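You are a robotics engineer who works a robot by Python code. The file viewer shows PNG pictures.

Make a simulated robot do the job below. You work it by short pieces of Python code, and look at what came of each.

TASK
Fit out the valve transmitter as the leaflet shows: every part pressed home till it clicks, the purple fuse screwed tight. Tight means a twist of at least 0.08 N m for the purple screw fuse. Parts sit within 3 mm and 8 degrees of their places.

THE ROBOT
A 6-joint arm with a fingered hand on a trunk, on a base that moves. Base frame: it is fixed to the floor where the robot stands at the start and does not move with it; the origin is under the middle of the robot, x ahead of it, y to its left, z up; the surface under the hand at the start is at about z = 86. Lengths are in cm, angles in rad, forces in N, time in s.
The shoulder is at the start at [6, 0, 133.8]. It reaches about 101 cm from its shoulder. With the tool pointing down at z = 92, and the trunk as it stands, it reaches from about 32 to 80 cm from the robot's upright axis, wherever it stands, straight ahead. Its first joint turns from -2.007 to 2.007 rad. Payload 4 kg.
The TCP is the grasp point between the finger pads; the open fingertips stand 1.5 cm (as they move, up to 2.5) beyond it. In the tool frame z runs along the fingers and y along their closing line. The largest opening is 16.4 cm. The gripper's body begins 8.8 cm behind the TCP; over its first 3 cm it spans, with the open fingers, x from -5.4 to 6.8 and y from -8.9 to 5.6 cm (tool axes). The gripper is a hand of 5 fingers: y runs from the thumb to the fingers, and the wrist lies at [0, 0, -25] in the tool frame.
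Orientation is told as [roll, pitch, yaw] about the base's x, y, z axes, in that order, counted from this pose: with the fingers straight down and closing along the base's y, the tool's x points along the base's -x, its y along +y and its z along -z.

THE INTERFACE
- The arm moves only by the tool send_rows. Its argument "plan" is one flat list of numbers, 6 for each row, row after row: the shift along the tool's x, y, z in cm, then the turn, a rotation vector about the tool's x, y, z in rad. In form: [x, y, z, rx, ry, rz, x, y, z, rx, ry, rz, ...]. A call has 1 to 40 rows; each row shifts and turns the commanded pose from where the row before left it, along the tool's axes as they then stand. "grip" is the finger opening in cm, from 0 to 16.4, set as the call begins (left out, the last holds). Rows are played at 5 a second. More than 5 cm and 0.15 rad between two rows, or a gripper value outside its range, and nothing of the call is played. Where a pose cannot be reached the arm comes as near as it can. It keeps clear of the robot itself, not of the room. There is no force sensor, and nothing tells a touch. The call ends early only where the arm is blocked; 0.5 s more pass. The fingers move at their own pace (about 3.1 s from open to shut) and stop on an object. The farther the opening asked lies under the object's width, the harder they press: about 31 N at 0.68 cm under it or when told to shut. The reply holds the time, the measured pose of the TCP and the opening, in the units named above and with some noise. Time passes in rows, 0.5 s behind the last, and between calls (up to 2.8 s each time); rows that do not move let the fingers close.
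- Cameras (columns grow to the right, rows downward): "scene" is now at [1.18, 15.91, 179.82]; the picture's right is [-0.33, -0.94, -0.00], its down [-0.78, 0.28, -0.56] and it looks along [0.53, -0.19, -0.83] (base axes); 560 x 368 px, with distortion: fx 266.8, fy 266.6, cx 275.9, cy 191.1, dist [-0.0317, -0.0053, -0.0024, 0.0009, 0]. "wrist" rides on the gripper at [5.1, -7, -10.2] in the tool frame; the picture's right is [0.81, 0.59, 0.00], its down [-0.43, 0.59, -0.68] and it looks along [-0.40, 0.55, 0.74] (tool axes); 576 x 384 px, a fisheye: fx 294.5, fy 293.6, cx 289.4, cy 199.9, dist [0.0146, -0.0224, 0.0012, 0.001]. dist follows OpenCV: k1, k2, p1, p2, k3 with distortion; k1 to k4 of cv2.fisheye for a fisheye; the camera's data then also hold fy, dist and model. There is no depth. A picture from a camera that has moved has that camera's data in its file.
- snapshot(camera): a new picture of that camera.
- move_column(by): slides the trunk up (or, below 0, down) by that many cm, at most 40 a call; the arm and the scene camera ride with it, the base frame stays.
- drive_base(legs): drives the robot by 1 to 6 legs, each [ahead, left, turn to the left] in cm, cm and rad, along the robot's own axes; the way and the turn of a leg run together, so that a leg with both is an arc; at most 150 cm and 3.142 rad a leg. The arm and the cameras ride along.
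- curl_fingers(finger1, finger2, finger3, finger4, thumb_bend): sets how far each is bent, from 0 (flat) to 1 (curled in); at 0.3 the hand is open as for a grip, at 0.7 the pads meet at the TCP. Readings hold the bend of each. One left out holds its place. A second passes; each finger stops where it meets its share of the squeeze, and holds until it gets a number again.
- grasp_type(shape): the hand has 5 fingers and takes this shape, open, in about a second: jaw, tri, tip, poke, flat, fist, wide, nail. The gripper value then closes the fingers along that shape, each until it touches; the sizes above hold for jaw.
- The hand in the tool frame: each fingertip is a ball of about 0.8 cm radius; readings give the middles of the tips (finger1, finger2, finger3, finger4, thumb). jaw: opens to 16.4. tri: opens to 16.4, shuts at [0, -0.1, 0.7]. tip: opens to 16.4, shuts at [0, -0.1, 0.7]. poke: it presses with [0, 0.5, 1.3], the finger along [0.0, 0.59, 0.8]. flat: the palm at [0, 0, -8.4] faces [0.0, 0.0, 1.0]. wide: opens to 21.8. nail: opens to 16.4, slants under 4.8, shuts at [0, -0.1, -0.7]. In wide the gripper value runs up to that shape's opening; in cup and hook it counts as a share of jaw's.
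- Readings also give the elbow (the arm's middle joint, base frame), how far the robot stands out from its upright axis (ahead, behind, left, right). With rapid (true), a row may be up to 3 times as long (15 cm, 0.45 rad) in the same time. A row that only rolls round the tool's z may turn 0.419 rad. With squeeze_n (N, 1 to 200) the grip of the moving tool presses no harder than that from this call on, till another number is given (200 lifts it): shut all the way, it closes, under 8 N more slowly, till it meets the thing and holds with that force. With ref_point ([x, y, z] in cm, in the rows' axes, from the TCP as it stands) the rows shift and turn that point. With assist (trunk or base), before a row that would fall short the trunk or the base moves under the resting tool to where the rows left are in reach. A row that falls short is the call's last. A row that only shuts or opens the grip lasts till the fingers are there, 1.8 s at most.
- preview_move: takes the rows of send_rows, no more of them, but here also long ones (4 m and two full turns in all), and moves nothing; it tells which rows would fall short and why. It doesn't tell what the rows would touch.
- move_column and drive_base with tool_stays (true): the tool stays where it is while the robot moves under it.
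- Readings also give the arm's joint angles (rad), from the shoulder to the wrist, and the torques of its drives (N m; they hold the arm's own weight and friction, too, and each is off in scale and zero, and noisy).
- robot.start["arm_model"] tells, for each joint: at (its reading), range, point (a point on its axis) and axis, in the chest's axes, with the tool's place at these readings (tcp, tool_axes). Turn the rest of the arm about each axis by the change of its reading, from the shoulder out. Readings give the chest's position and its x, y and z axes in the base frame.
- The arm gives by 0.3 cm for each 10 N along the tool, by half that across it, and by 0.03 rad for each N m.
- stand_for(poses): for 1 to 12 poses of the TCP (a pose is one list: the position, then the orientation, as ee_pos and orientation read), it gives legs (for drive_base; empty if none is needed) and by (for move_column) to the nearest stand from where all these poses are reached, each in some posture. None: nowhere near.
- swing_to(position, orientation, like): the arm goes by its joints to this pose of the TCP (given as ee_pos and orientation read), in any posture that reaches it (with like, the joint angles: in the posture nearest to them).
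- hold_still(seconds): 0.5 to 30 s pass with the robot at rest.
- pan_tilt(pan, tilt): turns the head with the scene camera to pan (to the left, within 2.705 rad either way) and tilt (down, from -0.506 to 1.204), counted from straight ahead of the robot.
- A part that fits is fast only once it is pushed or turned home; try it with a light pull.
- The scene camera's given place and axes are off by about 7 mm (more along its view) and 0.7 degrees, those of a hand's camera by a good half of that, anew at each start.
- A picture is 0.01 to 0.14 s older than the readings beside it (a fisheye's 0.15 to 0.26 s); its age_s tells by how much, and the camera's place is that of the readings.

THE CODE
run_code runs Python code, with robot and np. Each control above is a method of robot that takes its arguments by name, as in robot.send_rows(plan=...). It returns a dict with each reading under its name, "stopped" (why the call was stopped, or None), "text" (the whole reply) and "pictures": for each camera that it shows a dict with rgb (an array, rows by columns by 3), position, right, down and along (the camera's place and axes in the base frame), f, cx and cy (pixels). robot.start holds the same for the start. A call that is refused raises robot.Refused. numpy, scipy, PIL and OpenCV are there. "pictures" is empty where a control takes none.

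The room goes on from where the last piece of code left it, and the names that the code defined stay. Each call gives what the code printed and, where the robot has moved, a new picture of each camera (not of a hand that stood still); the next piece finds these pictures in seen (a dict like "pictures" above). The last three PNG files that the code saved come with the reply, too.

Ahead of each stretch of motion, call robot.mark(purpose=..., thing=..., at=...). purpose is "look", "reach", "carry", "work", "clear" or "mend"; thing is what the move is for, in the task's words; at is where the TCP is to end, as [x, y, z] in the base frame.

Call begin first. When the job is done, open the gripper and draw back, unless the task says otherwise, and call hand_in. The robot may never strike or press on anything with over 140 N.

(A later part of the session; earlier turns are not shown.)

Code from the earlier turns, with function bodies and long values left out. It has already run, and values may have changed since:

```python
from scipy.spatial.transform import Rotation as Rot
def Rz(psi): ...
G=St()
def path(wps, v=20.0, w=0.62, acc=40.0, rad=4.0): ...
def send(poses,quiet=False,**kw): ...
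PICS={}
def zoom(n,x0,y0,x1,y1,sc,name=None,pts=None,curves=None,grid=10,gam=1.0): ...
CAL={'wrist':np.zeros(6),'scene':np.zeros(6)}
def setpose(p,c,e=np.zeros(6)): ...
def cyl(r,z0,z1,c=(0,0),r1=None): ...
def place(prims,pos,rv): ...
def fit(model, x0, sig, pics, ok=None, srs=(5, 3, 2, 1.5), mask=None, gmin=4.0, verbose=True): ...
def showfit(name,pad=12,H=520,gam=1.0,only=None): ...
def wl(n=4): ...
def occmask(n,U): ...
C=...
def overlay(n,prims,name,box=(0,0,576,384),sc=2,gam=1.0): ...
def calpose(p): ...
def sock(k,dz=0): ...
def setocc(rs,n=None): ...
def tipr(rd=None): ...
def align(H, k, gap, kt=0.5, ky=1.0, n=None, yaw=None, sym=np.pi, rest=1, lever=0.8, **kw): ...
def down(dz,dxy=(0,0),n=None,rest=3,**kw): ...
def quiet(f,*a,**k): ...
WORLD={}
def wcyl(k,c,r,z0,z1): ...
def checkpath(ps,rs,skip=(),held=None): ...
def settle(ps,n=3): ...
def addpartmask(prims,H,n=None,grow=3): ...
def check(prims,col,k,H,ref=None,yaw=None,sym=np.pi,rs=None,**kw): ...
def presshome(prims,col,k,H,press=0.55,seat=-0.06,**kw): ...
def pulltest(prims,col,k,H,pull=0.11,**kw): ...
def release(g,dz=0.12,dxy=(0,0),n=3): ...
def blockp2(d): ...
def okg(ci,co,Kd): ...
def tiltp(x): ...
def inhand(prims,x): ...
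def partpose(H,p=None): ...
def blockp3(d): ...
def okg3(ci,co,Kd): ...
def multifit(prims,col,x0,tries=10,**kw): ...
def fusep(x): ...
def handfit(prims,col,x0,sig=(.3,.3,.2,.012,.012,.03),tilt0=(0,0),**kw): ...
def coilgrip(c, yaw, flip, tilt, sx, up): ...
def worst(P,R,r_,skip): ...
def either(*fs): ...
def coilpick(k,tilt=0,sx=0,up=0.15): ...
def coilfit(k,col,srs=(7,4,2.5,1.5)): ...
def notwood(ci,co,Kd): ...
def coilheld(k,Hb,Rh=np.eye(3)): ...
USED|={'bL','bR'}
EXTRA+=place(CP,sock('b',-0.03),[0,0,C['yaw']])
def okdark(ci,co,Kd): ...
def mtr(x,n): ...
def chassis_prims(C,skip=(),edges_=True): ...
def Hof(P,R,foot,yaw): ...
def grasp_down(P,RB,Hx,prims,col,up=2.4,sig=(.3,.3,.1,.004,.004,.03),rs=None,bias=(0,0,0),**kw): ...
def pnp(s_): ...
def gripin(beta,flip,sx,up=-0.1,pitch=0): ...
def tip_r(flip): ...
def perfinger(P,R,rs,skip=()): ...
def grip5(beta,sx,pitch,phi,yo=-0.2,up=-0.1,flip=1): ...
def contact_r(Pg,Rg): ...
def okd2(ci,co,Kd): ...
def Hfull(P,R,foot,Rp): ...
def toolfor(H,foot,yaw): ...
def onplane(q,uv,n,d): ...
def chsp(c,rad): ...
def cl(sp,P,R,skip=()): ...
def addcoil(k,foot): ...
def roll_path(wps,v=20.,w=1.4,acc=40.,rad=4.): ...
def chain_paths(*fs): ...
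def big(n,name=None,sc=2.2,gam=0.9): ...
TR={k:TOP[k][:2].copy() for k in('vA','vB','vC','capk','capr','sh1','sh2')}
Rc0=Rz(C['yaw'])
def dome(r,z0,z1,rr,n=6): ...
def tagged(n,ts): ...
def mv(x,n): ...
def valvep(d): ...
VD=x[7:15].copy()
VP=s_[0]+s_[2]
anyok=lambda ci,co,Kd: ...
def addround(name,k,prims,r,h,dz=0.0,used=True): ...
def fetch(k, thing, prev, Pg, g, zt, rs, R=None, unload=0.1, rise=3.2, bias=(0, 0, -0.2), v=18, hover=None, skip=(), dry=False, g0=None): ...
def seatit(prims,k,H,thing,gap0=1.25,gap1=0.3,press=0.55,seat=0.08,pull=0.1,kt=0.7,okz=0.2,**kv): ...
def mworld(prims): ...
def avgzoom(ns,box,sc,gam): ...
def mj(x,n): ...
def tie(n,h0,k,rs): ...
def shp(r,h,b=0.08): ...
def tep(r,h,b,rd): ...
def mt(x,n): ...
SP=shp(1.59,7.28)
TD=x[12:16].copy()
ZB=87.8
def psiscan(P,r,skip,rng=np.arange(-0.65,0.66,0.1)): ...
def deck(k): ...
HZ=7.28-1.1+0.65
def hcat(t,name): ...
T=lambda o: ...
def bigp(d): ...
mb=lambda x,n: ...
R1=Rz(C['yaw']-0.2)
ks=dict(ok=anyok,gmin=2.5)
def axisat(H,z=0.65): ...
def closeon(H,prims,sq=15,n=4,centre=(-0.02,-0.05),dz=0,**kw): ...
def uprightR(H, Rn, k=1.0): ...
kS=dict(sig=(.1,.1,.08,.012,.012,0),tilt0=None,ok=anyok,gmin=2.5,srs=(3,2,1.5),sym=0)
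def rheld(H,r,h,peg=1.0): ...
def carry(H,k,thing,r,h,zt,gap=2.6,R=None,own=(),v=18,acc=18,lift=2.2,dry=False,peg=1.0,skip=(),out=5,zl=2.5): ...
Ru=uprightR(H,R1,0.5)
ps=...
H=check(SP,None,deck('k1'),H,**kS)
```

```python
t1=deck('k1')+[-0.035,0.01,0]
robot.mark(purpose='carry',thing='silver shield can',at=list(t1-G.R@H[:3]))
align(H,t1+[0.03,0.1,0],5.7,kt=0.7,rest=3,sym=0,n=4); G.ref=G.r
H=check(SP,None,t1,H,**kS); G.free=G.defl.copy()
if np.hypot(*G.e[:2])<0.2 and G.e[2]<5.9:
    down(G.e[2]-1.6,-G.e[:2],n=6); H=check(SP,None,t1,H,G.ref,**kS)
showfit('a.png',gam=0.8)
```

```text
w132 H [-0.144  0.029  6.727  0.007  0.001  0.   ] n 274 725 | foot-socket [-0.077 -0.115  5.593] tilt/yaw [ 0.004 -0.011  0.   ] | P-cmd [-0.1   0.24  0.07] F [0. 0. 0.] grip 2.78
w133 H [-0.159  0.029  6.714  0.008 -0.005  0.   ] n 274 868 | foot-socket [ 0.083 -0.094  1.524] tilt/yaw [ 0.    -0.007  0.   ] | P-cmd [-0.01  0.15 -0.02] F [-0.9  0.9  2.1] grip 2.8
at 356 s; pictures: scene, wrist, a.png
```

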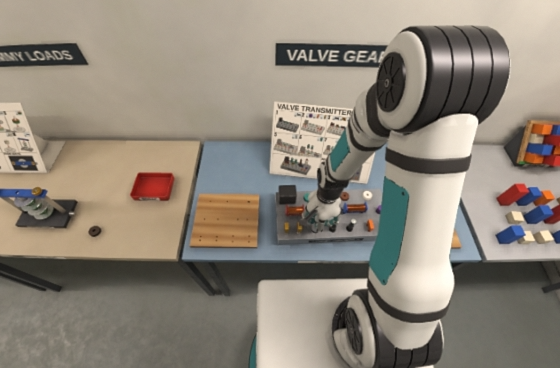

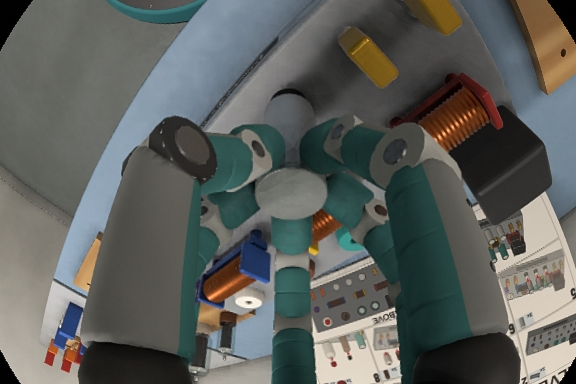

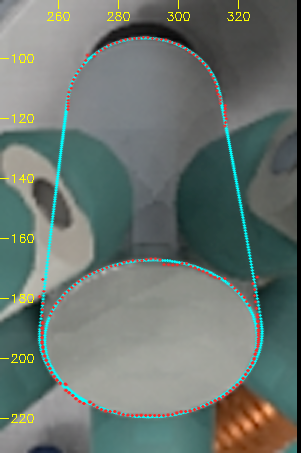

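```python
G.ref=G.r; G.free=G.defl.copy()
down(G.e[2]-0.45,-G.e[:2]); H=check(SP,None,t1,H,G.ref,**kS)
showfit('a.png',gam=0.8)
```

```text
w134 H [-0.168  0.065  6.719  0.002 -0.007  0.   ] n 269 887 | foot-socket [0.025 0.011 0.485] tilt/yaw [-0.005 -0.014  0.   ] | P-cmd [-0.03  0.19  0.02] F [-0.6 -0.3  1.6] grip 2.75
at 358 s; pictures: scene, wrist, a.png
```

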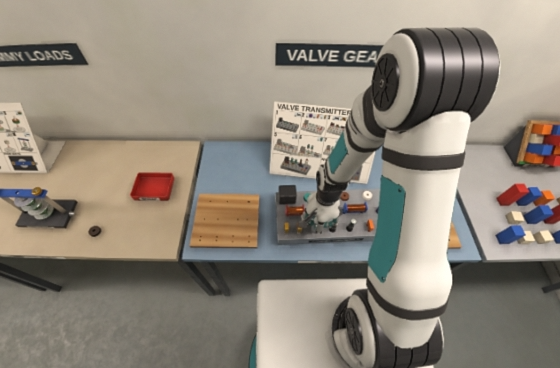

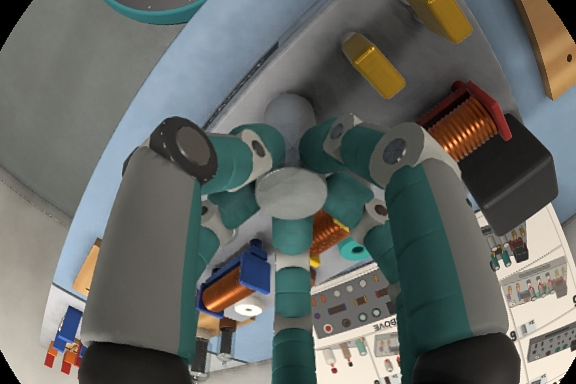

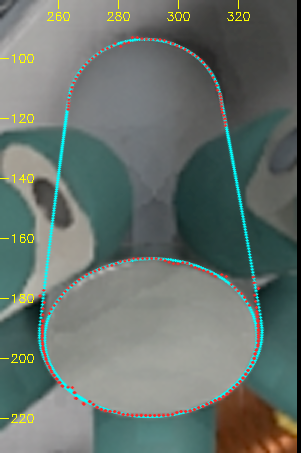

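```python
robot.mark(purpose='work',thing='silver shield can',at=list(G.P-[0,0,1.1]))
H=presshome(SP,None,t1,H,press=0.7,seat=0.0,**kS)
if G.e[2]<0.3: H=pulltest(SP,None,t1,H,pull=0.09,**kS)
showfit('a.png',gam=0.8)
```

```text
w135 H [-0.192  0.047  6.622  0.002 -0.015  0.   ] n 274 890 | foot-socket [ 0.076 -0.039  0.05 ] tilt/yaw [-0.012 -0.013  0.   ] | P-cmd [0.03 0.15 0.67] F [ -0.6  -4.  -17.2] grip 2.76
w136 H [-0.197  0.077  6.717 -0.002 -0.014  0.   ] n 272 884 | foot-socket [ 0.076 -0.035  0.043] tilt/yaw [-0.014 -0.014  0.   ] | P-cmd [ 0.02  0.18 -0.07] F [-1.1 -0.5  5.2] grip 2.74
pull: give -0.09, part rose -0.01
at 361 s; pictures: scene, wrist, a.png
```

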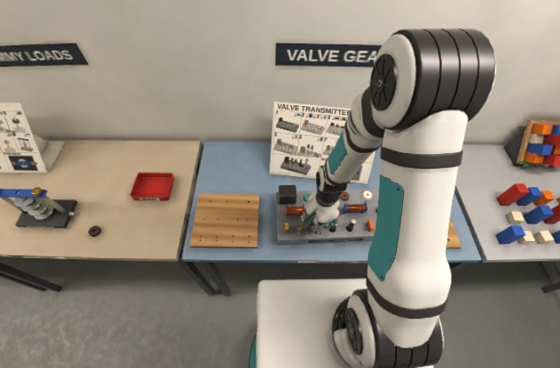

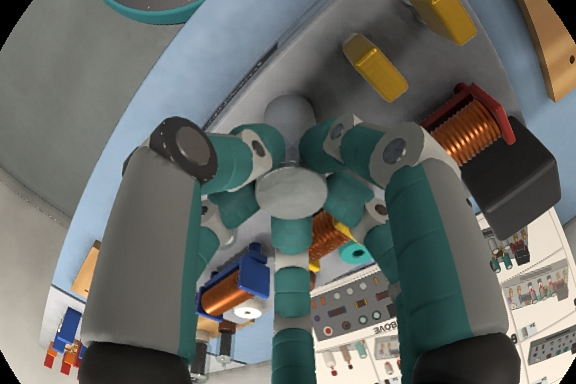

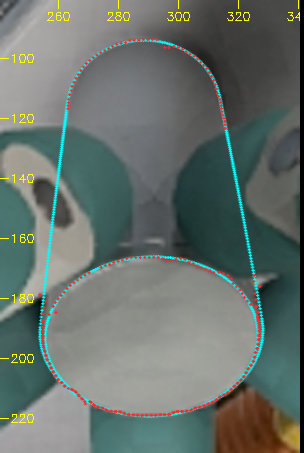

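```python
for k,ns in[('k1',['w123','w124','w128']),('k2',['w123','w124','w128'])]:
    pics=[q for n in ns for q in tagged(n,[0,1])]
    x=quiet(fit,mj,np.r_[sock(k)[:2]+[-0.04,0],1.3,1.22,1.18],[.1,.1,.2,.01,.01],pics,srs=(2,1.5,1.2),gmin=1.5); print(k,(x[:2]-sock(k)[:2]).round(3),x[2].round(3))
def addshield(s_,V):
    wcyl('S'+s_,deck(s_),1.6,92,C['cz']+7.33); WORLD.pop(V,None); USED.add(s_)
    c=deck(s_); EXTRA[:]=[(k,X) for k,X in EXTRA if np.linalg.norm(X.mean(0)[:2]-c[:2])>0.5]
    EXTRA.extend([('occ',X) for _,X in place(SP[:1],c,[0,0,0])])
addshield('k1','V1')
R2=Rz(C['yaw']+0.39); Pg=np.r_[TR['sh2'],ZB+HZ-0.1]
fetch('sh2','silver shield can','silver shield can',Pg,4.2,102.2,2.9,R=R2,unload=-0.05,rise=3.2,bias=(0,0.05,-0.2),skip=('Sk1',))
p=wl(); setocc(tipr())
H=handfit(SP,None,[0,0,HZ-0.1,0,0,0],sig=(.3,.3,.15,.006,.006,0),srs=(7,4,2.5,1.5),**ks); showfit('a.png',gam=0.9); print(axisat(H),G.r['fingertips'])
```

```text
k1 [-0.027  0.008] 1.266
k2 [-0.035 -0.015] 1.356
fetch rows 21 (0.3, 'sh2', 4, 18)
fit [ 0.07  -0.107  6.831 -0.004 -0.007  0.   ] sd [0.012 0.012 0.014 0.001 0.002 0.   ] n [277] rms 0.32
[ 0.115 -0.133  0.65 ] [[2.65, -0.96, 0.64], [1.7, 2.42, 0.61], [-1.74, 2.38, 0.69], [-2.72, -0.82, 0.67], [0.04, -2.82, 0.72]]
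at 368 s; pictures: scene, wrist, a.png
```

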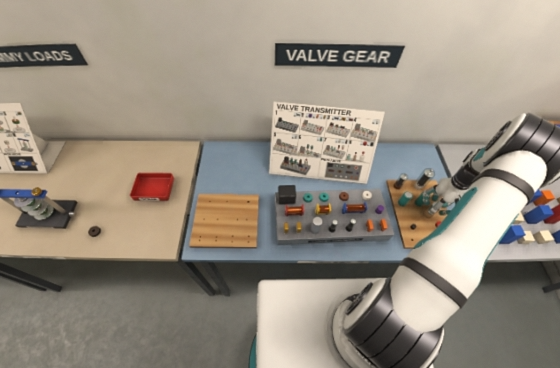

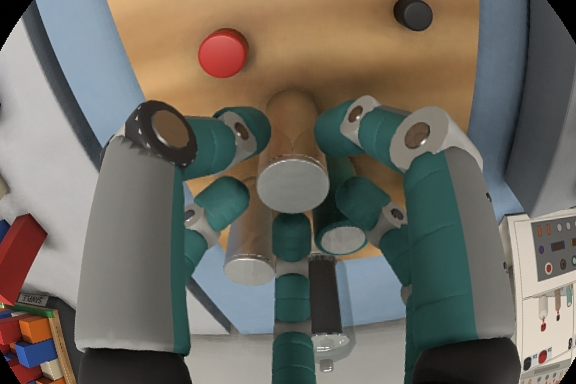

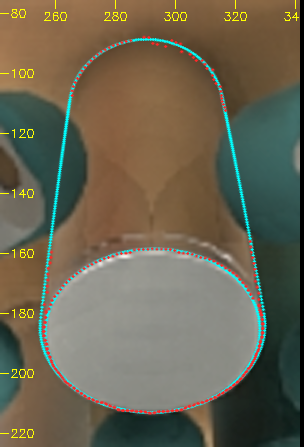

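```python
Hs=H.copy()
def mj2(x,n):
    c=np.r_[x[:2],C['cz']]; rv=[x[5],x[6],0]
    if n['tag']==0: return place([('hull',cyl(x[3],0,x[4]))],c,[0,0,0])+[('occ',X) for _,X in place([('hull',cyl(1.1,0,5))],c+[0,0,x[2]],rv)]
    if n['tag']==1: return place(VP,c+[0,0,x[2]],rv)
    if n['tag']==3: return place([('hull',dome(VD[2],VD[1],VD[3],VD[4])),('occ',cyl(1.12,0,1.5))],c+[0,0,x[2]],rv)
for k,ns in[('k1',['w116','w117','w118','w119','w120']),('k1',['w123','w124','w125','w126','w127','w128']),('k1',['w116','w118','w120','w123','w125','w128']),('k2',['w123','w124','w125','w126','w127','w128'])]:
    pics=[q for n in ns for q in tagged(n,[0,1,3])]
    x=fit(mj2,np.r_[sock(k)[:2]+[-0.04,0],1.3,1.22,1.18,0,0],[.1,.1,.2,.0,.0,.02,.02],pics,srs=(2,1.5,1.2),gmin=1.5,verbose=False); print(k,(x[:2]-sock(k)[:2]).round(3),x[2].round(3),x[5:].round(3))
G.fit=G.fit[-3:]; showfit('a.png',gam=0.5)
hcat([zoom('w120',350,35,460,160,6,gam=0.5),zoom('w128',350,35,460,160,6,gam=0.5)],'b.png')
```

```text
k1 [-0.041  0.006] 1.318 [ 0.001 -0.003]
k1 [-0.02  -0.015] 1.266 [-0.007 -0.004]
k1 [-0.029 -0.003] 1.289 [-0.001 -0.003]
k2 [-0.045 -0.004] 1.309 [0.004 0.012]
at 368 s; pictures: a.png, b.png
```

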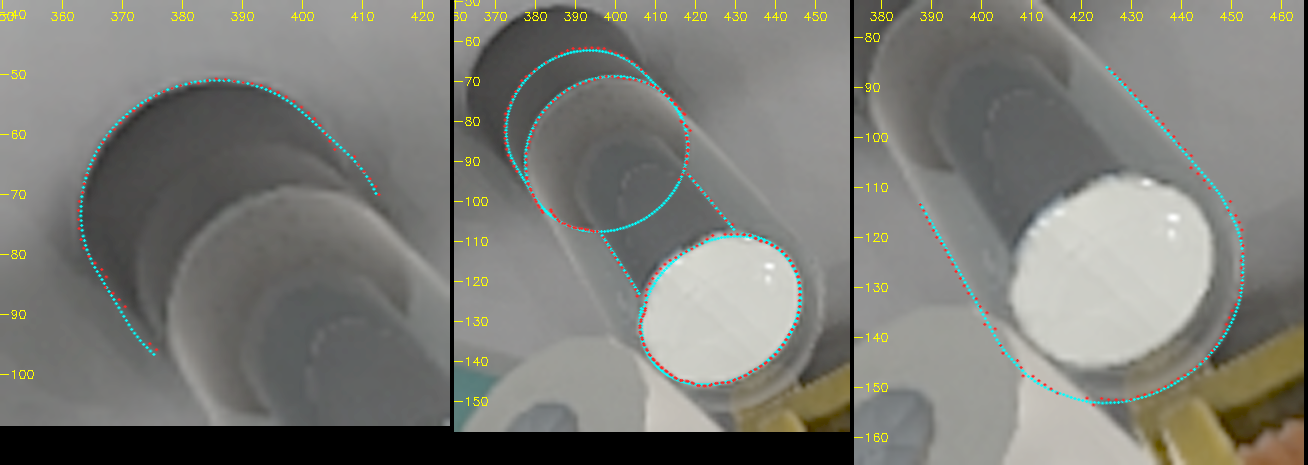

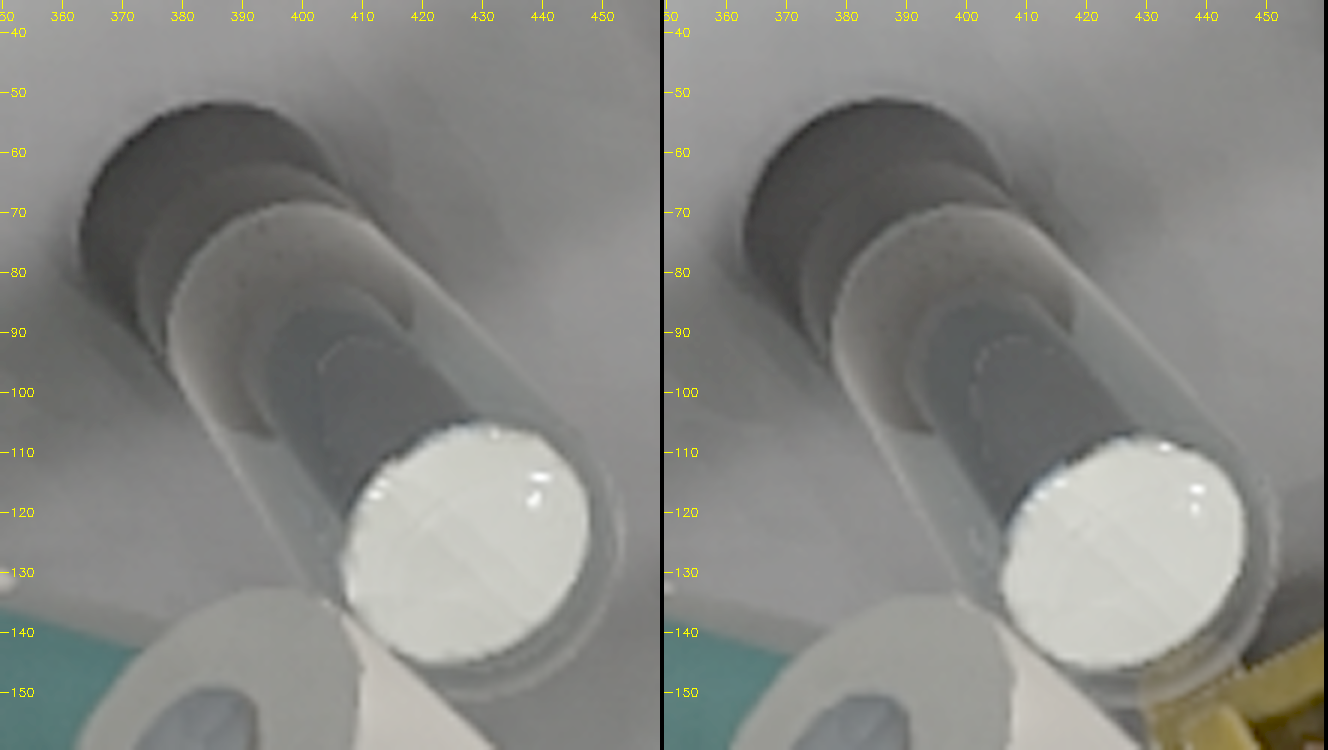

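```python
kcS=dict(sig=(.2,.2,.08,.02,.02,0),tilt0=None,srs=(4,2.5,1.5),**ks)
H=closeon(Hs,SP,sq=18,dz=0.05,**kcS)
t2=deck('k2')+[-0.035,0.0,0]
if np.abs(H[3:5]).max()<0.04 and 2.5<G.r['grip_width']<3.1:
    Ru=uprightR(H,R2,0.4)
    carry(H,t2+[-0.05,-0.3,-0.15],'silver shield can',1.6,7.28,107.3,gap=7.3,R=Ru,own=('sh2',),peg=0,out=16,zl=4.5)
    H=check(SP,None,t2,H,**kS); G.free=G.defl.copy(); showfit('a.png',gam=0.8)
```

```text
fit [-0.109 -0.173  6.722  0.03  -0.024  0.   ] sd [0.01  0.011 0.013 0.001 0.001 0.   ] n [273] rms 0.31
grip 2.72 axis [0.03 0.01 0.65]
carry rows 20 (0.72, 'V2', 'part', 19)
w139 H [-0.099 -0.019  6.599  0.008 -0.027  0.   ] n 272 895 | foot-socket [ 0.131 -0.209  7.471] tilt/yaw [-0.024 -0.012  0.   ] | P-cmd [-0.01  0.12  0.19] F [0. 0. 0.] grip 2.72
at 375 s; pictures: scene, wrist, a.png
```

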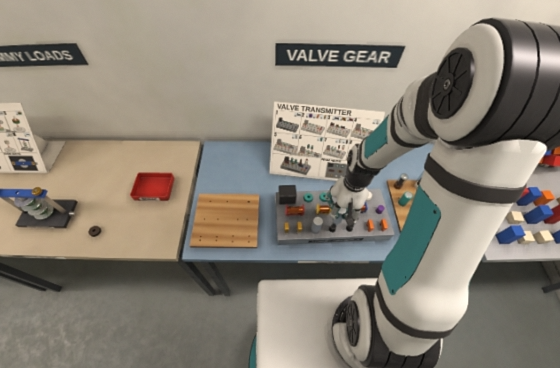

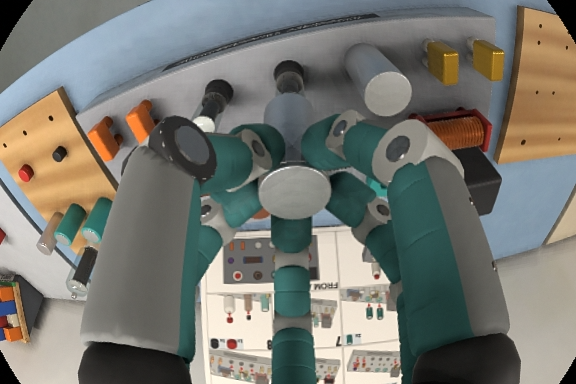

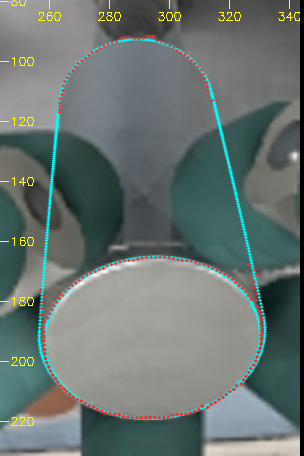

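```python
def shield_on(H,t,lead=(0,0,0)):
    robot.mark(purpose='carry',thing='silver shield can',at=list(t-G.R@H[:3]))
    align(H,t+lead,5.75,kt=0.85,rest=3,sym=0,n=4); G.ref=G.r
    H=check(SP,None,t,H,**kS); G.free=G.defl.copy()
    if not(np.hypot(*G.e[:2])<0.22 and G.e[2]<6.0): return H,False
    down(G.e[2]-1.6,-G.e[:2]*0.8,n=6); H=check(SP,None,t,H,G.ref,**kS)
    if not(np.hypot(*G.e[:2])<0.22 and G.e[2]<1.8): return H,False
    G.ref=G.r; G.free=G.defl.copy()
    down(G.e[2]-0.45,-G.e[:2]); H=check(SP,None,t,H,G.ref,**kS)
    if G.e[2]>0.62: return H,False
    robot.mark(purpose='work',thing='silver shield can',at=list(G.P-[0,0,1.1]))
    H=presshome(SP,None,t,H,press=0.7,seat=0.0,**kS)
    if G.e[2]>0.2: return H,False
    return pulltest(SP,None,t,H,pull=0.09,**kS),True
H,ok=shield_on(H,t2,(0.03,0,0)); print(ok); showfit('a.png',gam=0.8)
```

```text
w140 H [-0.099 -0.017  6.593  0.007 -0.027  0.   ] n 282 958 | foot-socket [0.106 0.019 5.561] tilt/yaw [-0.003 -0.007  0.   ] | P-cmd [ 0.03  0.13 -0.  ] F [0. 0. 0.] grip 2.72
w141 H [-0.094 -0.006  6.602  0.008 -0.023  0.   ] n 275 1011 | foot-socket [-0.104  0.091  1.607] tilt/yaw [ 0.001 -0.004  0.   ] | P-cmd [-0.09  0.21  0.01] F [-1.   0.3  2.2] grip 2.73
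w142 H [-0.084 -0.017  6.592  0.009 -0.023  0.   ] n 278 1072 | foot-socket [ 0.081 -0.045  0.462] tilt/yaw [ 0.002 -0.002  0.   ] | P-cmd [0.   0.15 0.02] F [-0.1  0.2  2.1] grip 2.72
w143 H [-0.071 -0.038  6.475  0.008 -0.025  0.   ] n 279 1095 | foot-socket [ 0.035 -0.029  0.15 ] tilt/yaw [-0.001 -0.005  0.   ] | P-cmd [-0.03  0.16  0.75] F [  2.4  -2.2 -21.2] grip 2.8
w144 H [-0.075 -0.004  6.568  0.004 -0.028  0.   ] n 278 1098 | foot-socket [ 0.025 -0.021  0.161] tilt/yaw [-0.003 -0.006  0.   ] | P-cmd [-0.06  0.17 -0.07] F [-1.7 -4.1  4.1] grip 2.79
pull: give -0.08, part rose 0.01
True
at 383 s; pictures: scene, wrist, a.png
```

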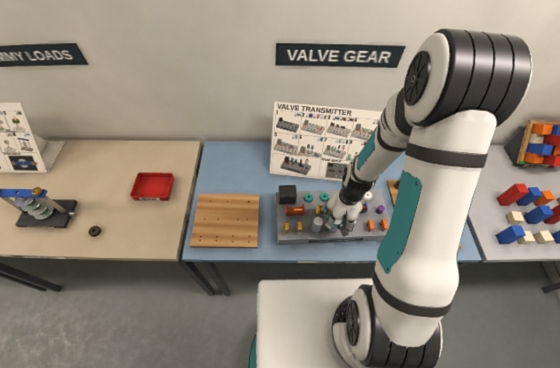

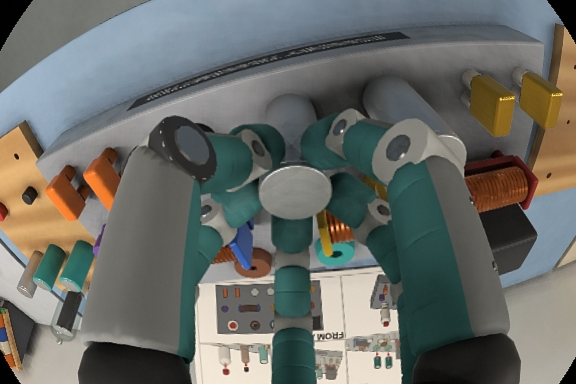

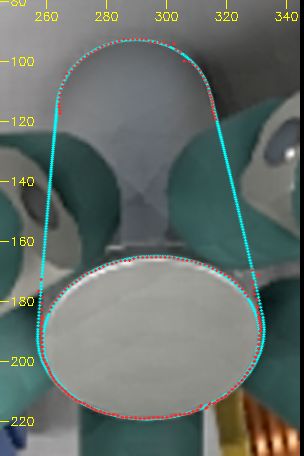

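```python
pics=[q for n in ['w139','w140'] for q in tagged(n,[0,1,3])]
for q in pics: q['occ']=PICS[q['name']]['occ']
x=fit(mj2,np.r_[sock('k3')[:2]+[-0.04,0],1.3,1.22,1.18,0,0],[.1,.1,.2,.0,.0,.02,.02],pics,srs=(2,1.5,1.2),gmin=1.5,mask=occmask,verbose=False); print('V3',(x[:2]-sock('k3')[:2]).round(3),x[2].round(3),x[5:].round(3)); XV3=x.copy()
addshield('k2','V2')
Pg=np.r_[TR['sh3'],ZB+HZ-0.05]
print(psiscan(Pg,2.9,('sh3',),np.arange(0.1,0.7,0.05)))
R3=Rz(C['yaw']+0.36)
_=fetch('sh3','silver shield can','silver shield can',Pg,4.2,102.4,2.9,R=R3,unload=-0.05,rise=3.3,bias=(0,0.05,-0.2),skip=('Sk2','sh3'),dry=True)
```

```text
V3 [-0.001  0.022] 1.409 [-0.013 -0.008]
[(np.float64(0.1), (-0.0, 'white')), (np.float64(0.15), (0.23, 'white')), (np.float64(0.2), (0.47, 'te2')), (np.float64(0.25), (0.61, 'te2')), (np.float64(0.3), (0.76, 'te2')), (np.float64(0.35), (0.85, 'te2')), (np.float64(0.4), (0.7, 'te2')), (np.float64(0.45), (0.56, 'te2')), (np.float64(0.5), (0.42, 'te2')), (np.float64(0.55), (0.29, 'te2')), (np.float64(0.6), (0.17, 'te2')), (np.float64(0.65), (0.06, 'te2'))]
fetch rows 21 (0.52, 'V3', 3, 0)
at 383 s; pictures: none, as the robot has not moved
```

```python
fetch('sh3','silver shield can','silver shield can',Pg,4.2,102.4,2.9,R=R3,unload=-0.05,rise=3.3,bias=(0,0.05,-0.2),skip=('Sk2','sh3'))
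p=wl(); setocc(tipr())
H=handfit(SP,None,[0,0,HZ-0.05,0,0,0],sig=(.3,.3,.15,.006,.006,0),srs=(7,4,2.5,1.5),**ks); showfit('a.png',gam=0.9); print(axisat(H),G.r['fingertips'])
```

```text
fetch rows 21 (0.52, 'V3', 3, 0)
fit [-0.374 -0.002  6.916 -0.004 -0.012  0.   ] sd [0.01  0.012 0.014 0.001 0.002 0.   ] n [281] rms 0.30
[-0.299 -0.027  0.65 ] [[2.81, -0.88, 0.61], [1.68, 2.39, 0.69], [-1.65, 2.27, 0.66], [-2.73, -0.88, 0.72], [0.0, -2.88, 0.65]]
at 390 s; pictures: scene, wrist, a.png
```

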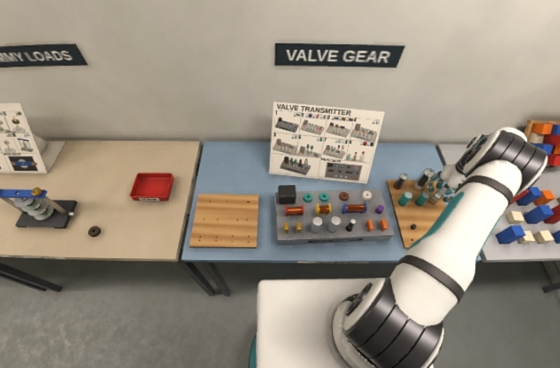

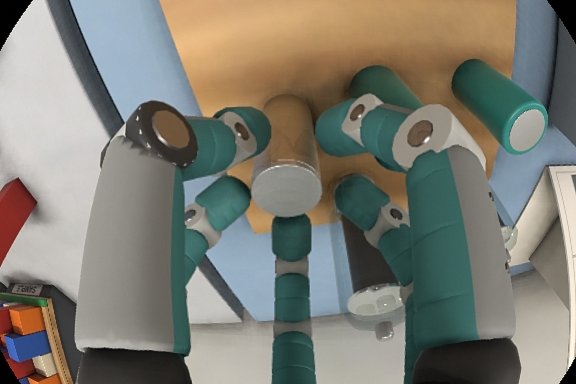

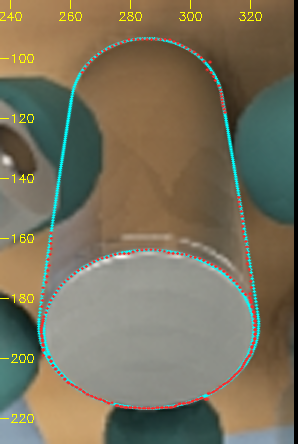

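```python
def closeon(H,prims,sq=15,n=4,centre=(-0.02,-0.05),dz=0,**kw):
    d=np.r_[axisat(H)[:2]-centre,dz]; P1=G.P+G.R@d
    if np.hypot(*d[:2])>0.13: send([(P1,G.R)],quiet=True)
    send([(P1,G.R)]*n,grip=0,squeeze_n=sq,quiet=True)
    H=H.copy(); H[:3]-=d; H[2]-=0.03; wl(); setocc(tipr()); kw.pop('sym',None); H=handfit(prims,None,H,**kw); print('grip',G.r['grip_width'],'axis',axisat(H).round(2)); return H
w_sh3=G.n; Hsh3=H.copy()
H=closeon(H,SP,sq=18,dz=0.1,**kcS)
t3=deck('k3')+[-0.02,0.02,0]
if np.abs(H[3:5]).max()<0.04 and 2.5<G.r['grip_width']<3.1:
    Ru=uprightR(H,R3,0.7)
    ps=carry(H,t3+[-0.05,-0.18,-0.15],'silver shield can',1.6,7.28,107.3,gap=7.3,R=Ru,own=('sh3',),peg=0,out=9,zl=2.0,dry=True)
    print([p_[0].round(1).tolist() for p_ in ps])
```

```text
fit [-0.036  0.062  6.711 -0.006 -0.024  0.   ] sd [0.01  0.01  0.014 0.001 0.001 0.   ] n [262] rms 0.31
grip 2.57 axis [0.11 0.03 0.65]
carry rows 20 (0.73, 'V3', 'part', 19)
[[48.8, -53.3, 94.6], [48.8, -53.3, 95.7], [48.8, -53.3, 97.4], [48.8, -53.3, 99.8], [48.8, -53.2, 102.8], [48.8, -51.9, 105.2], [48.8, -48.8, 106.3], [48.8, -45.4, 107.0], [48.8, -41.9, 107.3], [48.8, -38.4, 107.3], [48.8, -34.9, 107.3], [48.8, -31.4, 107.3], [48.8, -27.9, 107.3], [48.8, -24.3, 107.3], [48.8, -20.8, 107.3], [48.8, -17.7, 107.3], [48.8, -15.3, 107.3], [48.8, -13.8, 107.2], [48.8, -13.6, 106.3], [48.8, -13.6, 106.0]]
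at 393 s; pictures: scene, wrist
```

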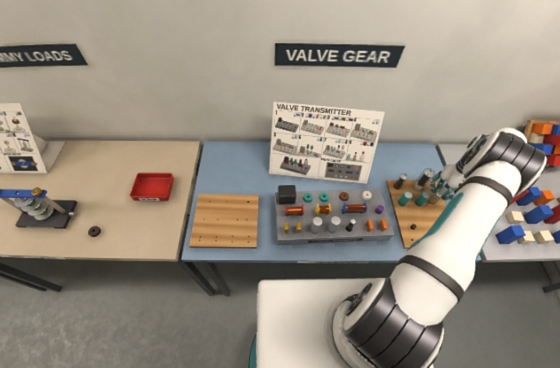

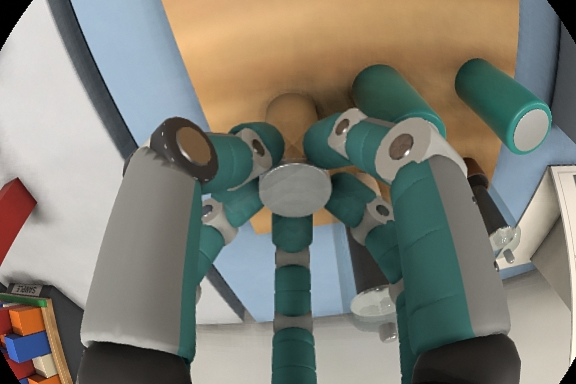

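```python
print(G.r['fingertips'])
carry(H,t3+[-0.05,-0.18,-0.1],'silver shield can',1.6,7.28,107.3,gap=7.3,R=Ru,peg=0,out=9,zl=2.0)
H=check(SP,None,t3,H,**kS); G.free=G.defl.copy(); showfit('a.png',gam=0.8)
for k,n in(('k2','w139'),('k3',G.n)):
    x=fit(mj2,np.r_[sock(k)[:2]+[-0.04,0],1.3,1.22,1.18,0,0],[.1,.1,.2,.0,.0,.0,.0],tagged(n,[0,1]),srs=(2,1.5,1.2),gmin=1.5,mask=occmask,verbose=False); print(k,(x[:2]-sock(k)[:2]).round(3),x[2].round(3))
for k in('k1','k2'):
    x=fit(mworld(SP),np.r_[deck(k),0,0],[.03,.03,.2,.005,.005],[G.n],srs=(3,2,1.2),gmin=2.5,mask=occmask,verbose=False); print('shield',k,(x[:3]-deck(k)).round(3),x[3:].round(3))
hcat([zoom('w139',265,50,315,105,9,gam=0.45),zoom(G.n,265,50,315,105,9,gam=0.45)],'b.png')
```

```text
[[2.06, -0.7, 0.55], [1.19, 1.65, 0.61], [-1.26, 1.7, 0.55], [-1.86, -0.61, 0.76], [0.01, -1.96, 0.66]]
carry rows 20 (0.78, 'V3', 'part', 19)
w147 H [ 0.007  0.039  6.689 -0.003 -0.016  0.   ] n 258 872 | foot-socket [0.08  0.021 7.565] tilt/yaw [-0.006 -0.008  0.   ] | P-cmd [0.1  0.2  0.34] F [0. 0. 0.] grip 2.57
k2 [-0.03  -0.008] 1.389
k3 [-0.023 -0.011] 1.469
shield k1 [-0.005 -0.01   0.166] [ 0.005 -0.01 ]
shield k2 [-0.017 -0.04   0.212] [ 0.002 -0.011]
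at 398 s; pictures: scene, wrist, a.png, b.png
```

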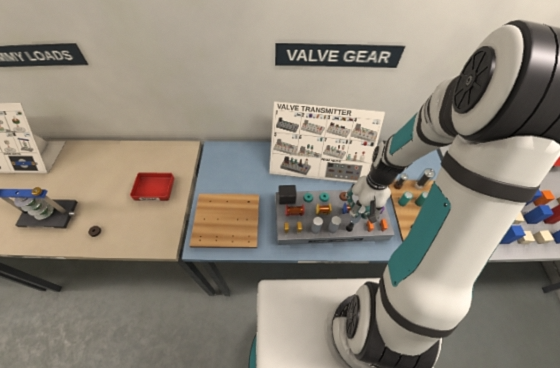

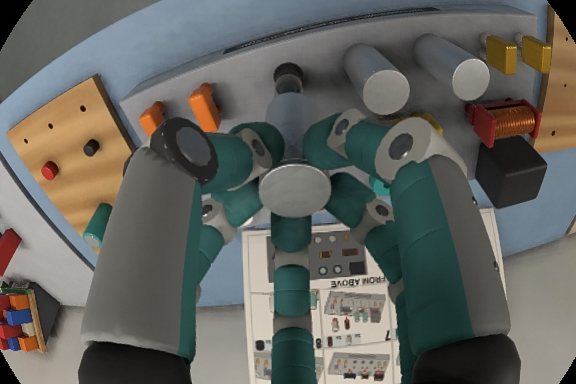

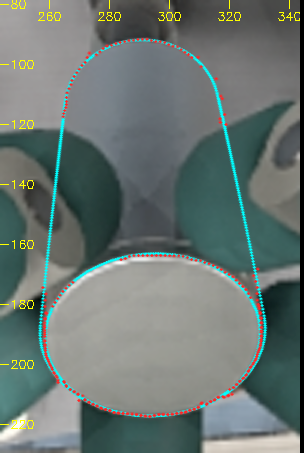

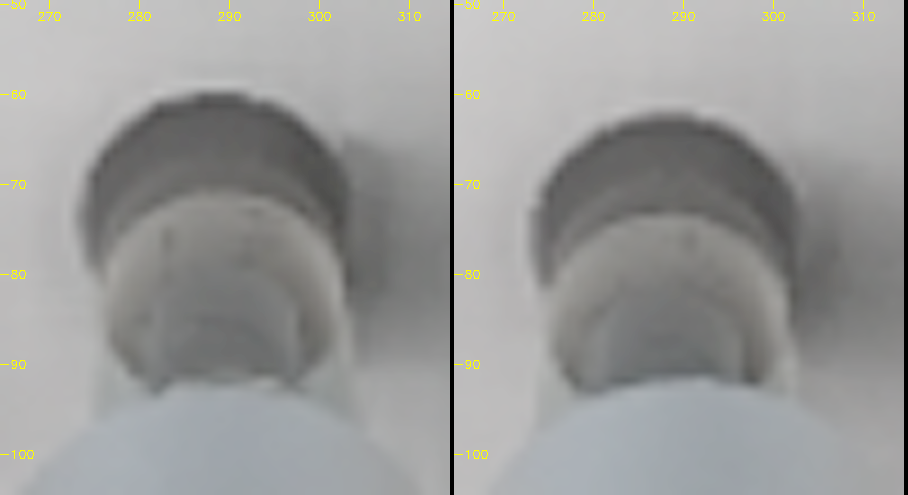

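```python
for k,n in(('k1','w139'),('k1','w140'),('k2',G.n),('k1',G.n)):
    x=fit(mworld(SP),np.r_[deck(k)+[0,0,0.1],0,0],[.05,.05,.3,.01,.01],[n],srs=(3,2,1.2),gmin=2.5,mask=occmask,verbose=False); print('shield',k,n,(x[:3]-deck(k)).round(3),x[3:].round(3))
wS=G.n
H,ok=shield_on(H,t3,(0.05,0.0,0.1)); print(ok)
x=fit(mworld(SP),np.r_[deck('k2')+[0,0,0.1],0,0],[.05,.05,.3,.01,.01],['w%d'%(int(wS[1:])+1)],srs=(3,2,1.2),gmin=2.5,mask=occmask,verbose=False); print('shield k2',(x[:3]-deck('k2')).round(3),x[3:].round(3))
hcat([zoom('w139',335,35,420,125,8,gam=0.8),zoom(wS,335,35,420,125,8,gam=0.8)],'b.png')
```

```text
shield k1 w139 [0.002 0.002 0.199] [ 0.003 -0.016]
shield k1 w140 [ 0.044 -0.005  0.043] [-0.002 -0.014]
shield k2 w147 [-0.027 -0.047  0.263] [ 0.001 -0.014]
shield k1 w147 [-0.016 -0.02   0.218] [ 0.007 -0.013]
w148 H [-0.004  0.033  6.687 -0.003 -0.018  0.   ] n 268 909 | foot-socket [-0.051 -0.063  5.722] tilt/yaw [-0.005  0.003  0.   ] | P-cmd [0.03 0.16 0.21] F [0. 0. 0.] grip 2.57
w149 H [-0.009 -0.003  6.681  0.003 -0.021  0.   ] n 272 878 | foot-socket [0.024 0.066 1.495] tilt/yaw [-0.008  0.004  0.   ] | P-cmd [0.07 0.25 0.1 ] F [-1.1  0.8  3.3] grip 2.58
w150 H [-0.004  0.024  6.689  0.002 -0.019  0.   ] n 279 824 | foot-socket [-0.017 -0.036  0.427] tilt/yaw [-0.006  0.009  0.   ] | P-cmd [0.06 0.2  0.09] F [-1.1 -0.4  1.3] grip 2.55
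w151 H [ 0.046  0.043  6.549 -0.004 -0.017  0.   ] n 280 799 | foot-socket [0.024 0.009 0.169] tilt/yaw [-0.005  0.     0.   ] | P-cmd [0.07 0.21 0.82] F [  0.9  -2.9 -22.7] grip 2.63
w152 H [ 0.023  0.085  6.62  -0.013 -0.021  0.   ] n 276 801 | foot-socket [ 0.021 -0.006  0.186] tilt/yaw [-0.007 -0.005  0.   ] | P-cmd [ 0.04  0.2  -0.01] F [-0.3 -1.9  1.9] grip 2.62
pull: give -0.10, part rose 0.02
True
shield k2 [ 0.013 -0.041  0.107] [-0.   -0.01]
at 406 s; pictures: scene, wrist, b.png
```

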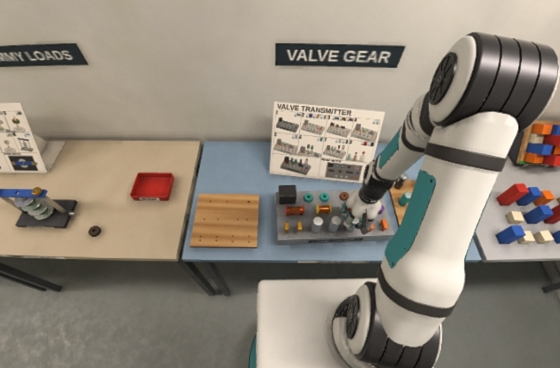

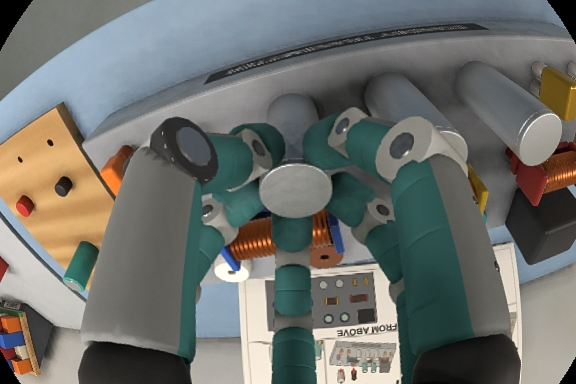

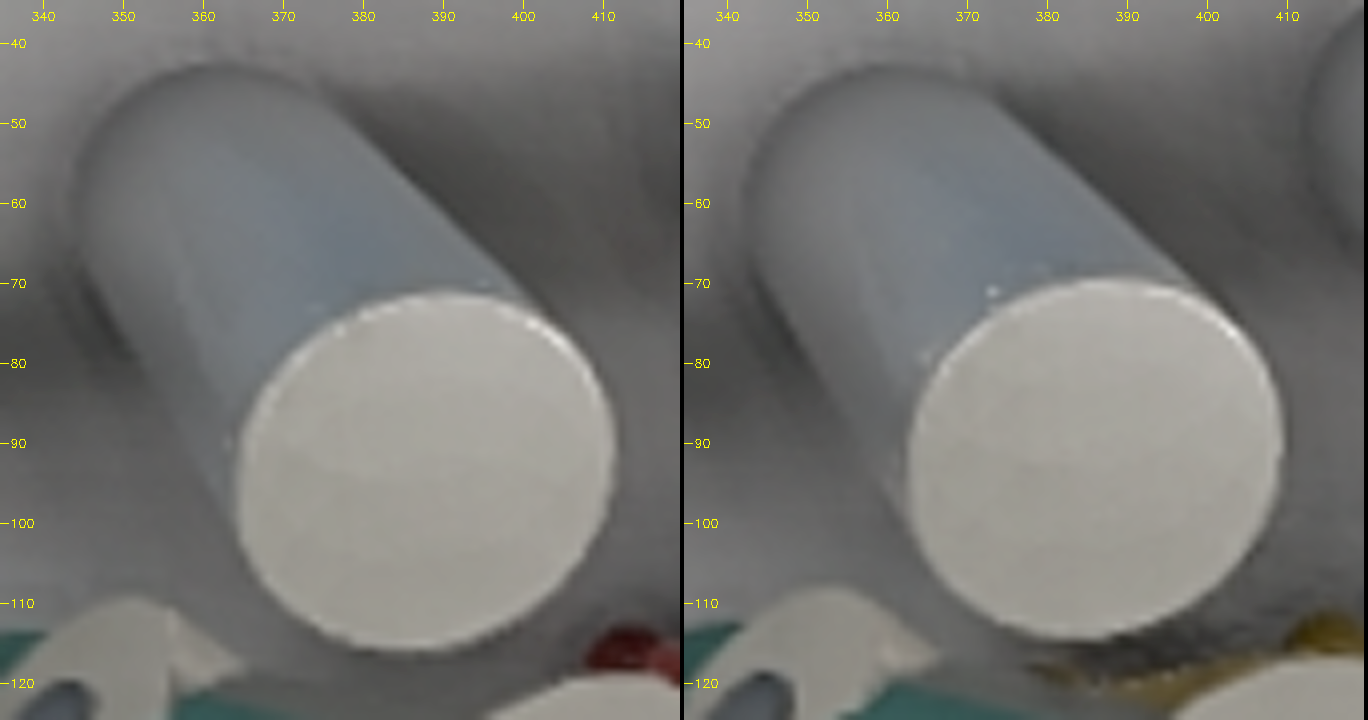

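```python
addshield('k3','V3')
HT=6.28-1.35+0.65
rng_=np.arange(-0.6,0.66,0.1)
f_=lambda L:' '.join('%.1f:%.2f%s'%(a,c[0],c[1][:3]) for a,c in L)
print('te1',f_(psiscan(np.r_[TR['te1'],ZB+HT],3.05,('te1',),rng_)))
print('t1 ',f_(psiscan(sock('t1',HT-0.2),2.9,(),rng_)))
print('te2',f_(psiscan(np.r_[TR['te2'],ZB+HT],3.05,('te1','te2'),rng_)))
wcyl('tmp',sock('t1'),1.72,92,99.6)
print('t2 ',f_(psiscan(sock('t2',HT-0.2),2.9,(),rng_))); WORLD.pop('tmp');
# refine the cans with the near views
def tie2(n,prims,h0,pos,rs):
    n0=G.n; G.n=n; p=PICS[n]; setpose(p,CAL['wrist'])
    h=quiet(handfit,prims,None,h0,sig=(.1,.1,.1,.006,.006,0),tilt0=None,ok=anyok,srs=(3,2,1.2),rs=rs,gmin=2.5)
    P,R=calpose(p); off=P+R@h[:3]-pos; setpose(p,CAL['wrist'],np.r_[-off,0,0,0]); G.n=n0; print(n,off.round(3))
tie2(w_sh3,SP,Hsh3,np.r_[TR['sh3'],ZB],[2.9]*5); tie2('w137',SP,Hs,np.r_[TR['sh2'],ZB],[2.9]*5)
def mte(x,n): return [a for i in n['which'] for a in place(tep(*x[5:9]),[x[2*i],x[2*i+1],x[4]],[0,0,0])]
pics=[dict(PICS[w_sh3],which=[0,1]),dict(PICS['w137'],which=[1]),dict(PICS['w141'],which=[0,1]),dict(PICS['w139'],which=[0,1])]
x=fit(mte,np.r_[TR['te1'],TR['te2'],ZB,TD],[.2]*4+[.1,.05,.1,.1,.05],pics,mask=occmask,srs=(4,2.5,1.5,1.2)); showfit('a.png')
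```

```text
te1 -0.6:-0.11bro -0.5:0.08bro -0.4:0.40bro -0.3:0.83bro -0.2:1.10te2 -0.1:0.73te2 -0.0:0.42te2 0.1:0.19te2 0.2:0.05te2 0.3:0.01te2 0.4:0.08te2 0.5:-0.08bro 0.6:-0.15bro
t1  -0.6:0.91tra -0.5:0.84tra -0.4:0.80tra -0.3:0.79tra -0.2:0.81tra -0.1:0.86tra -0.0:0.94tra 0.1:1.05tra 0.2:1.20tra 0.3:1.37tra 0.4:1.25tra 0.5:1.09tra 0.6:0.97tra
te2 -0.6:-0.25whi -0.5:0.26whi -0.4:0.81whi -0.3:1.38whi -0.2:0.90whi -0.1:0.35whi -0.0:-0.17whi 0.1:-0.62whi 0.2:-0.96whi 0.3:-1.14whi 0.4:-1.11whi 0.5:-0.89whi 0.6:-0.51whi
t2  -0.6:-0.20tmp -0.5:-0.44tmp -0.4:-0.57tmp -0.3:-0.60tmp -0.2:-0.55tmp -0.1:-0.39tmp -0.0:-0.12tmp 0.1:0.22tmp 0.2:0.61tmp 0.3:1.02tmp 0.4:0.72tmp 0.5:0.33tmp 0.6:-0.03tmp
w145 [ 0.347 -0.395  0.082]
w137 [0.311 0.117 0.155]
fit [ 52.448 -40.886  50.254 -47.696  87.772   1.657   6.231   0.275   1.28 ] sd [0.01  0.008 0.011 0.006 0.017 0.004 0.014 0.015 0.004] n [294, 149, 129, 119] rms 0.29
at 406 s; pictures: a.png
```

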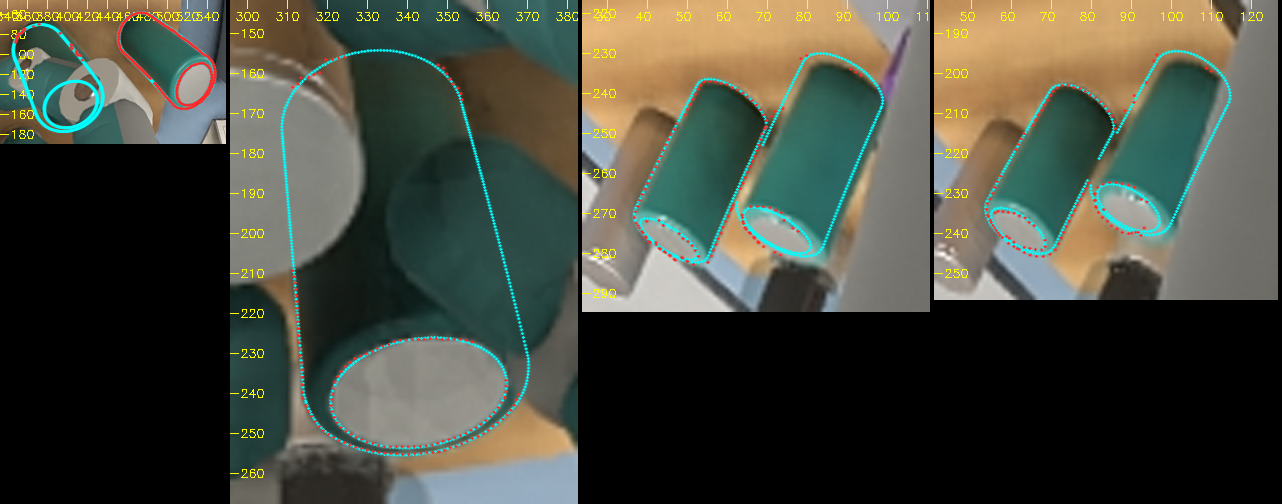

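```python
TD=np.array([1.67,6.25,0.3,1.28]); TP=tep(*TD)
Rt1=Rz(C['yaw']-0.22); Pg=np.r_[TR['te1'],ZB+HT]
fetch('te1','teal can','silver shield can',Pg,4.5,102.2,3.05,R=Rt1,unload=-0.05,rise=3.3,bias=(0,0.05,-0.2),skip=('Sk3','te1'),g0=4.1)
p=wl(); setocc(tipr())
H=handfit(TP,None,[0,0,HT,0,0,0],sig=(.3,.3,.15,.006,.006,0),srs=(7,4,2.5,1.5),**ks); showfit('a.png',gam=0.7); print(axisat(H),G.r['fingertips'])
```

```text
fetch rows 16 (1.18, 'te2', 3, 15)
fit [-0.046 -0.027  5.5    0.003 -0.007  0.   ] sd [0.01  0.011 0.013 0.002 0.002 0.   ] n [264] rms 0.25
[-0.014 -0.015  0.65 ] [[2.86, -0.92, 0.68], [1.88, 2.37, 0.76], [-1.84, 2.51, 0.64], [-2.91, -0.93, 0.69], [0.07, -2.93, 0.68]]
at 412 s; pictures: scene, wrist, a.png
```

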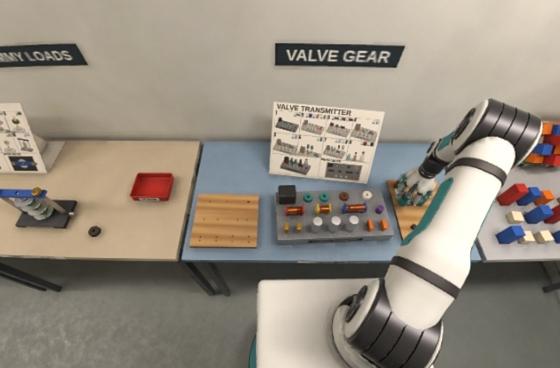

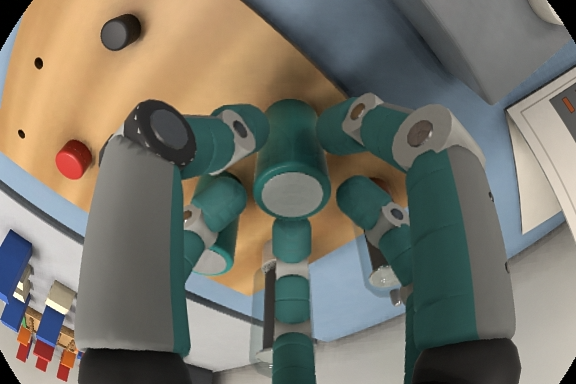

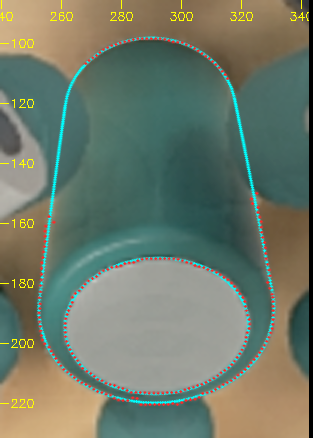

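```python
H=closeon(H,TP,sq=18,**kcS)
kT=dict(sig=(.1,.1,.08,.012,.012,0),tilt0=None,ok=anyok,gmin=3,srs=(3,2,1.5),sym=0)
if np.abs(H[3:5]).max()<0.04 and 2.6<G.r['grip_width']<3.3:
    Ru=uprightR(H,Rt1,0.5)
    carry(H,sock('t1')+[0,-0.25,-0.1],'teal can',1.7,6.25,101.5,gap=1.9,R=Ru,own=('te1',),peg=1.2,out=5,zl=1.5)
    H=check(TP,None,'t1',H,**kT); G.free=G.defl.copy(); showfit('a.png',gam=0.7); overlay(G.n,G.vis,'b.png',sc=2);
```

```text
fit [-0.119  0.009  5.553  0.009  0.003  0.   ] sd [0.009 0.01  0.014 0.002 0.002 0.   ] n [250] rms 0.25
grip 2.62 axis [-0.13  0.06  0.65]
carry rows 18 (0.57, 'st1', 'part', 17)
w155 H [-0.101  0.006  5.538  0.01   0.008  0.   ] n 253 560 | foot-socket [0.068 0.153 2.102] tilt/yaw [ 0.012 -0.     0.   ] | P-cmd [0.05 0.36 0.29] F [0. 0. 0.] grip 2.57
at 419 s; pictures: scene, wrist, a.png, b.png
```

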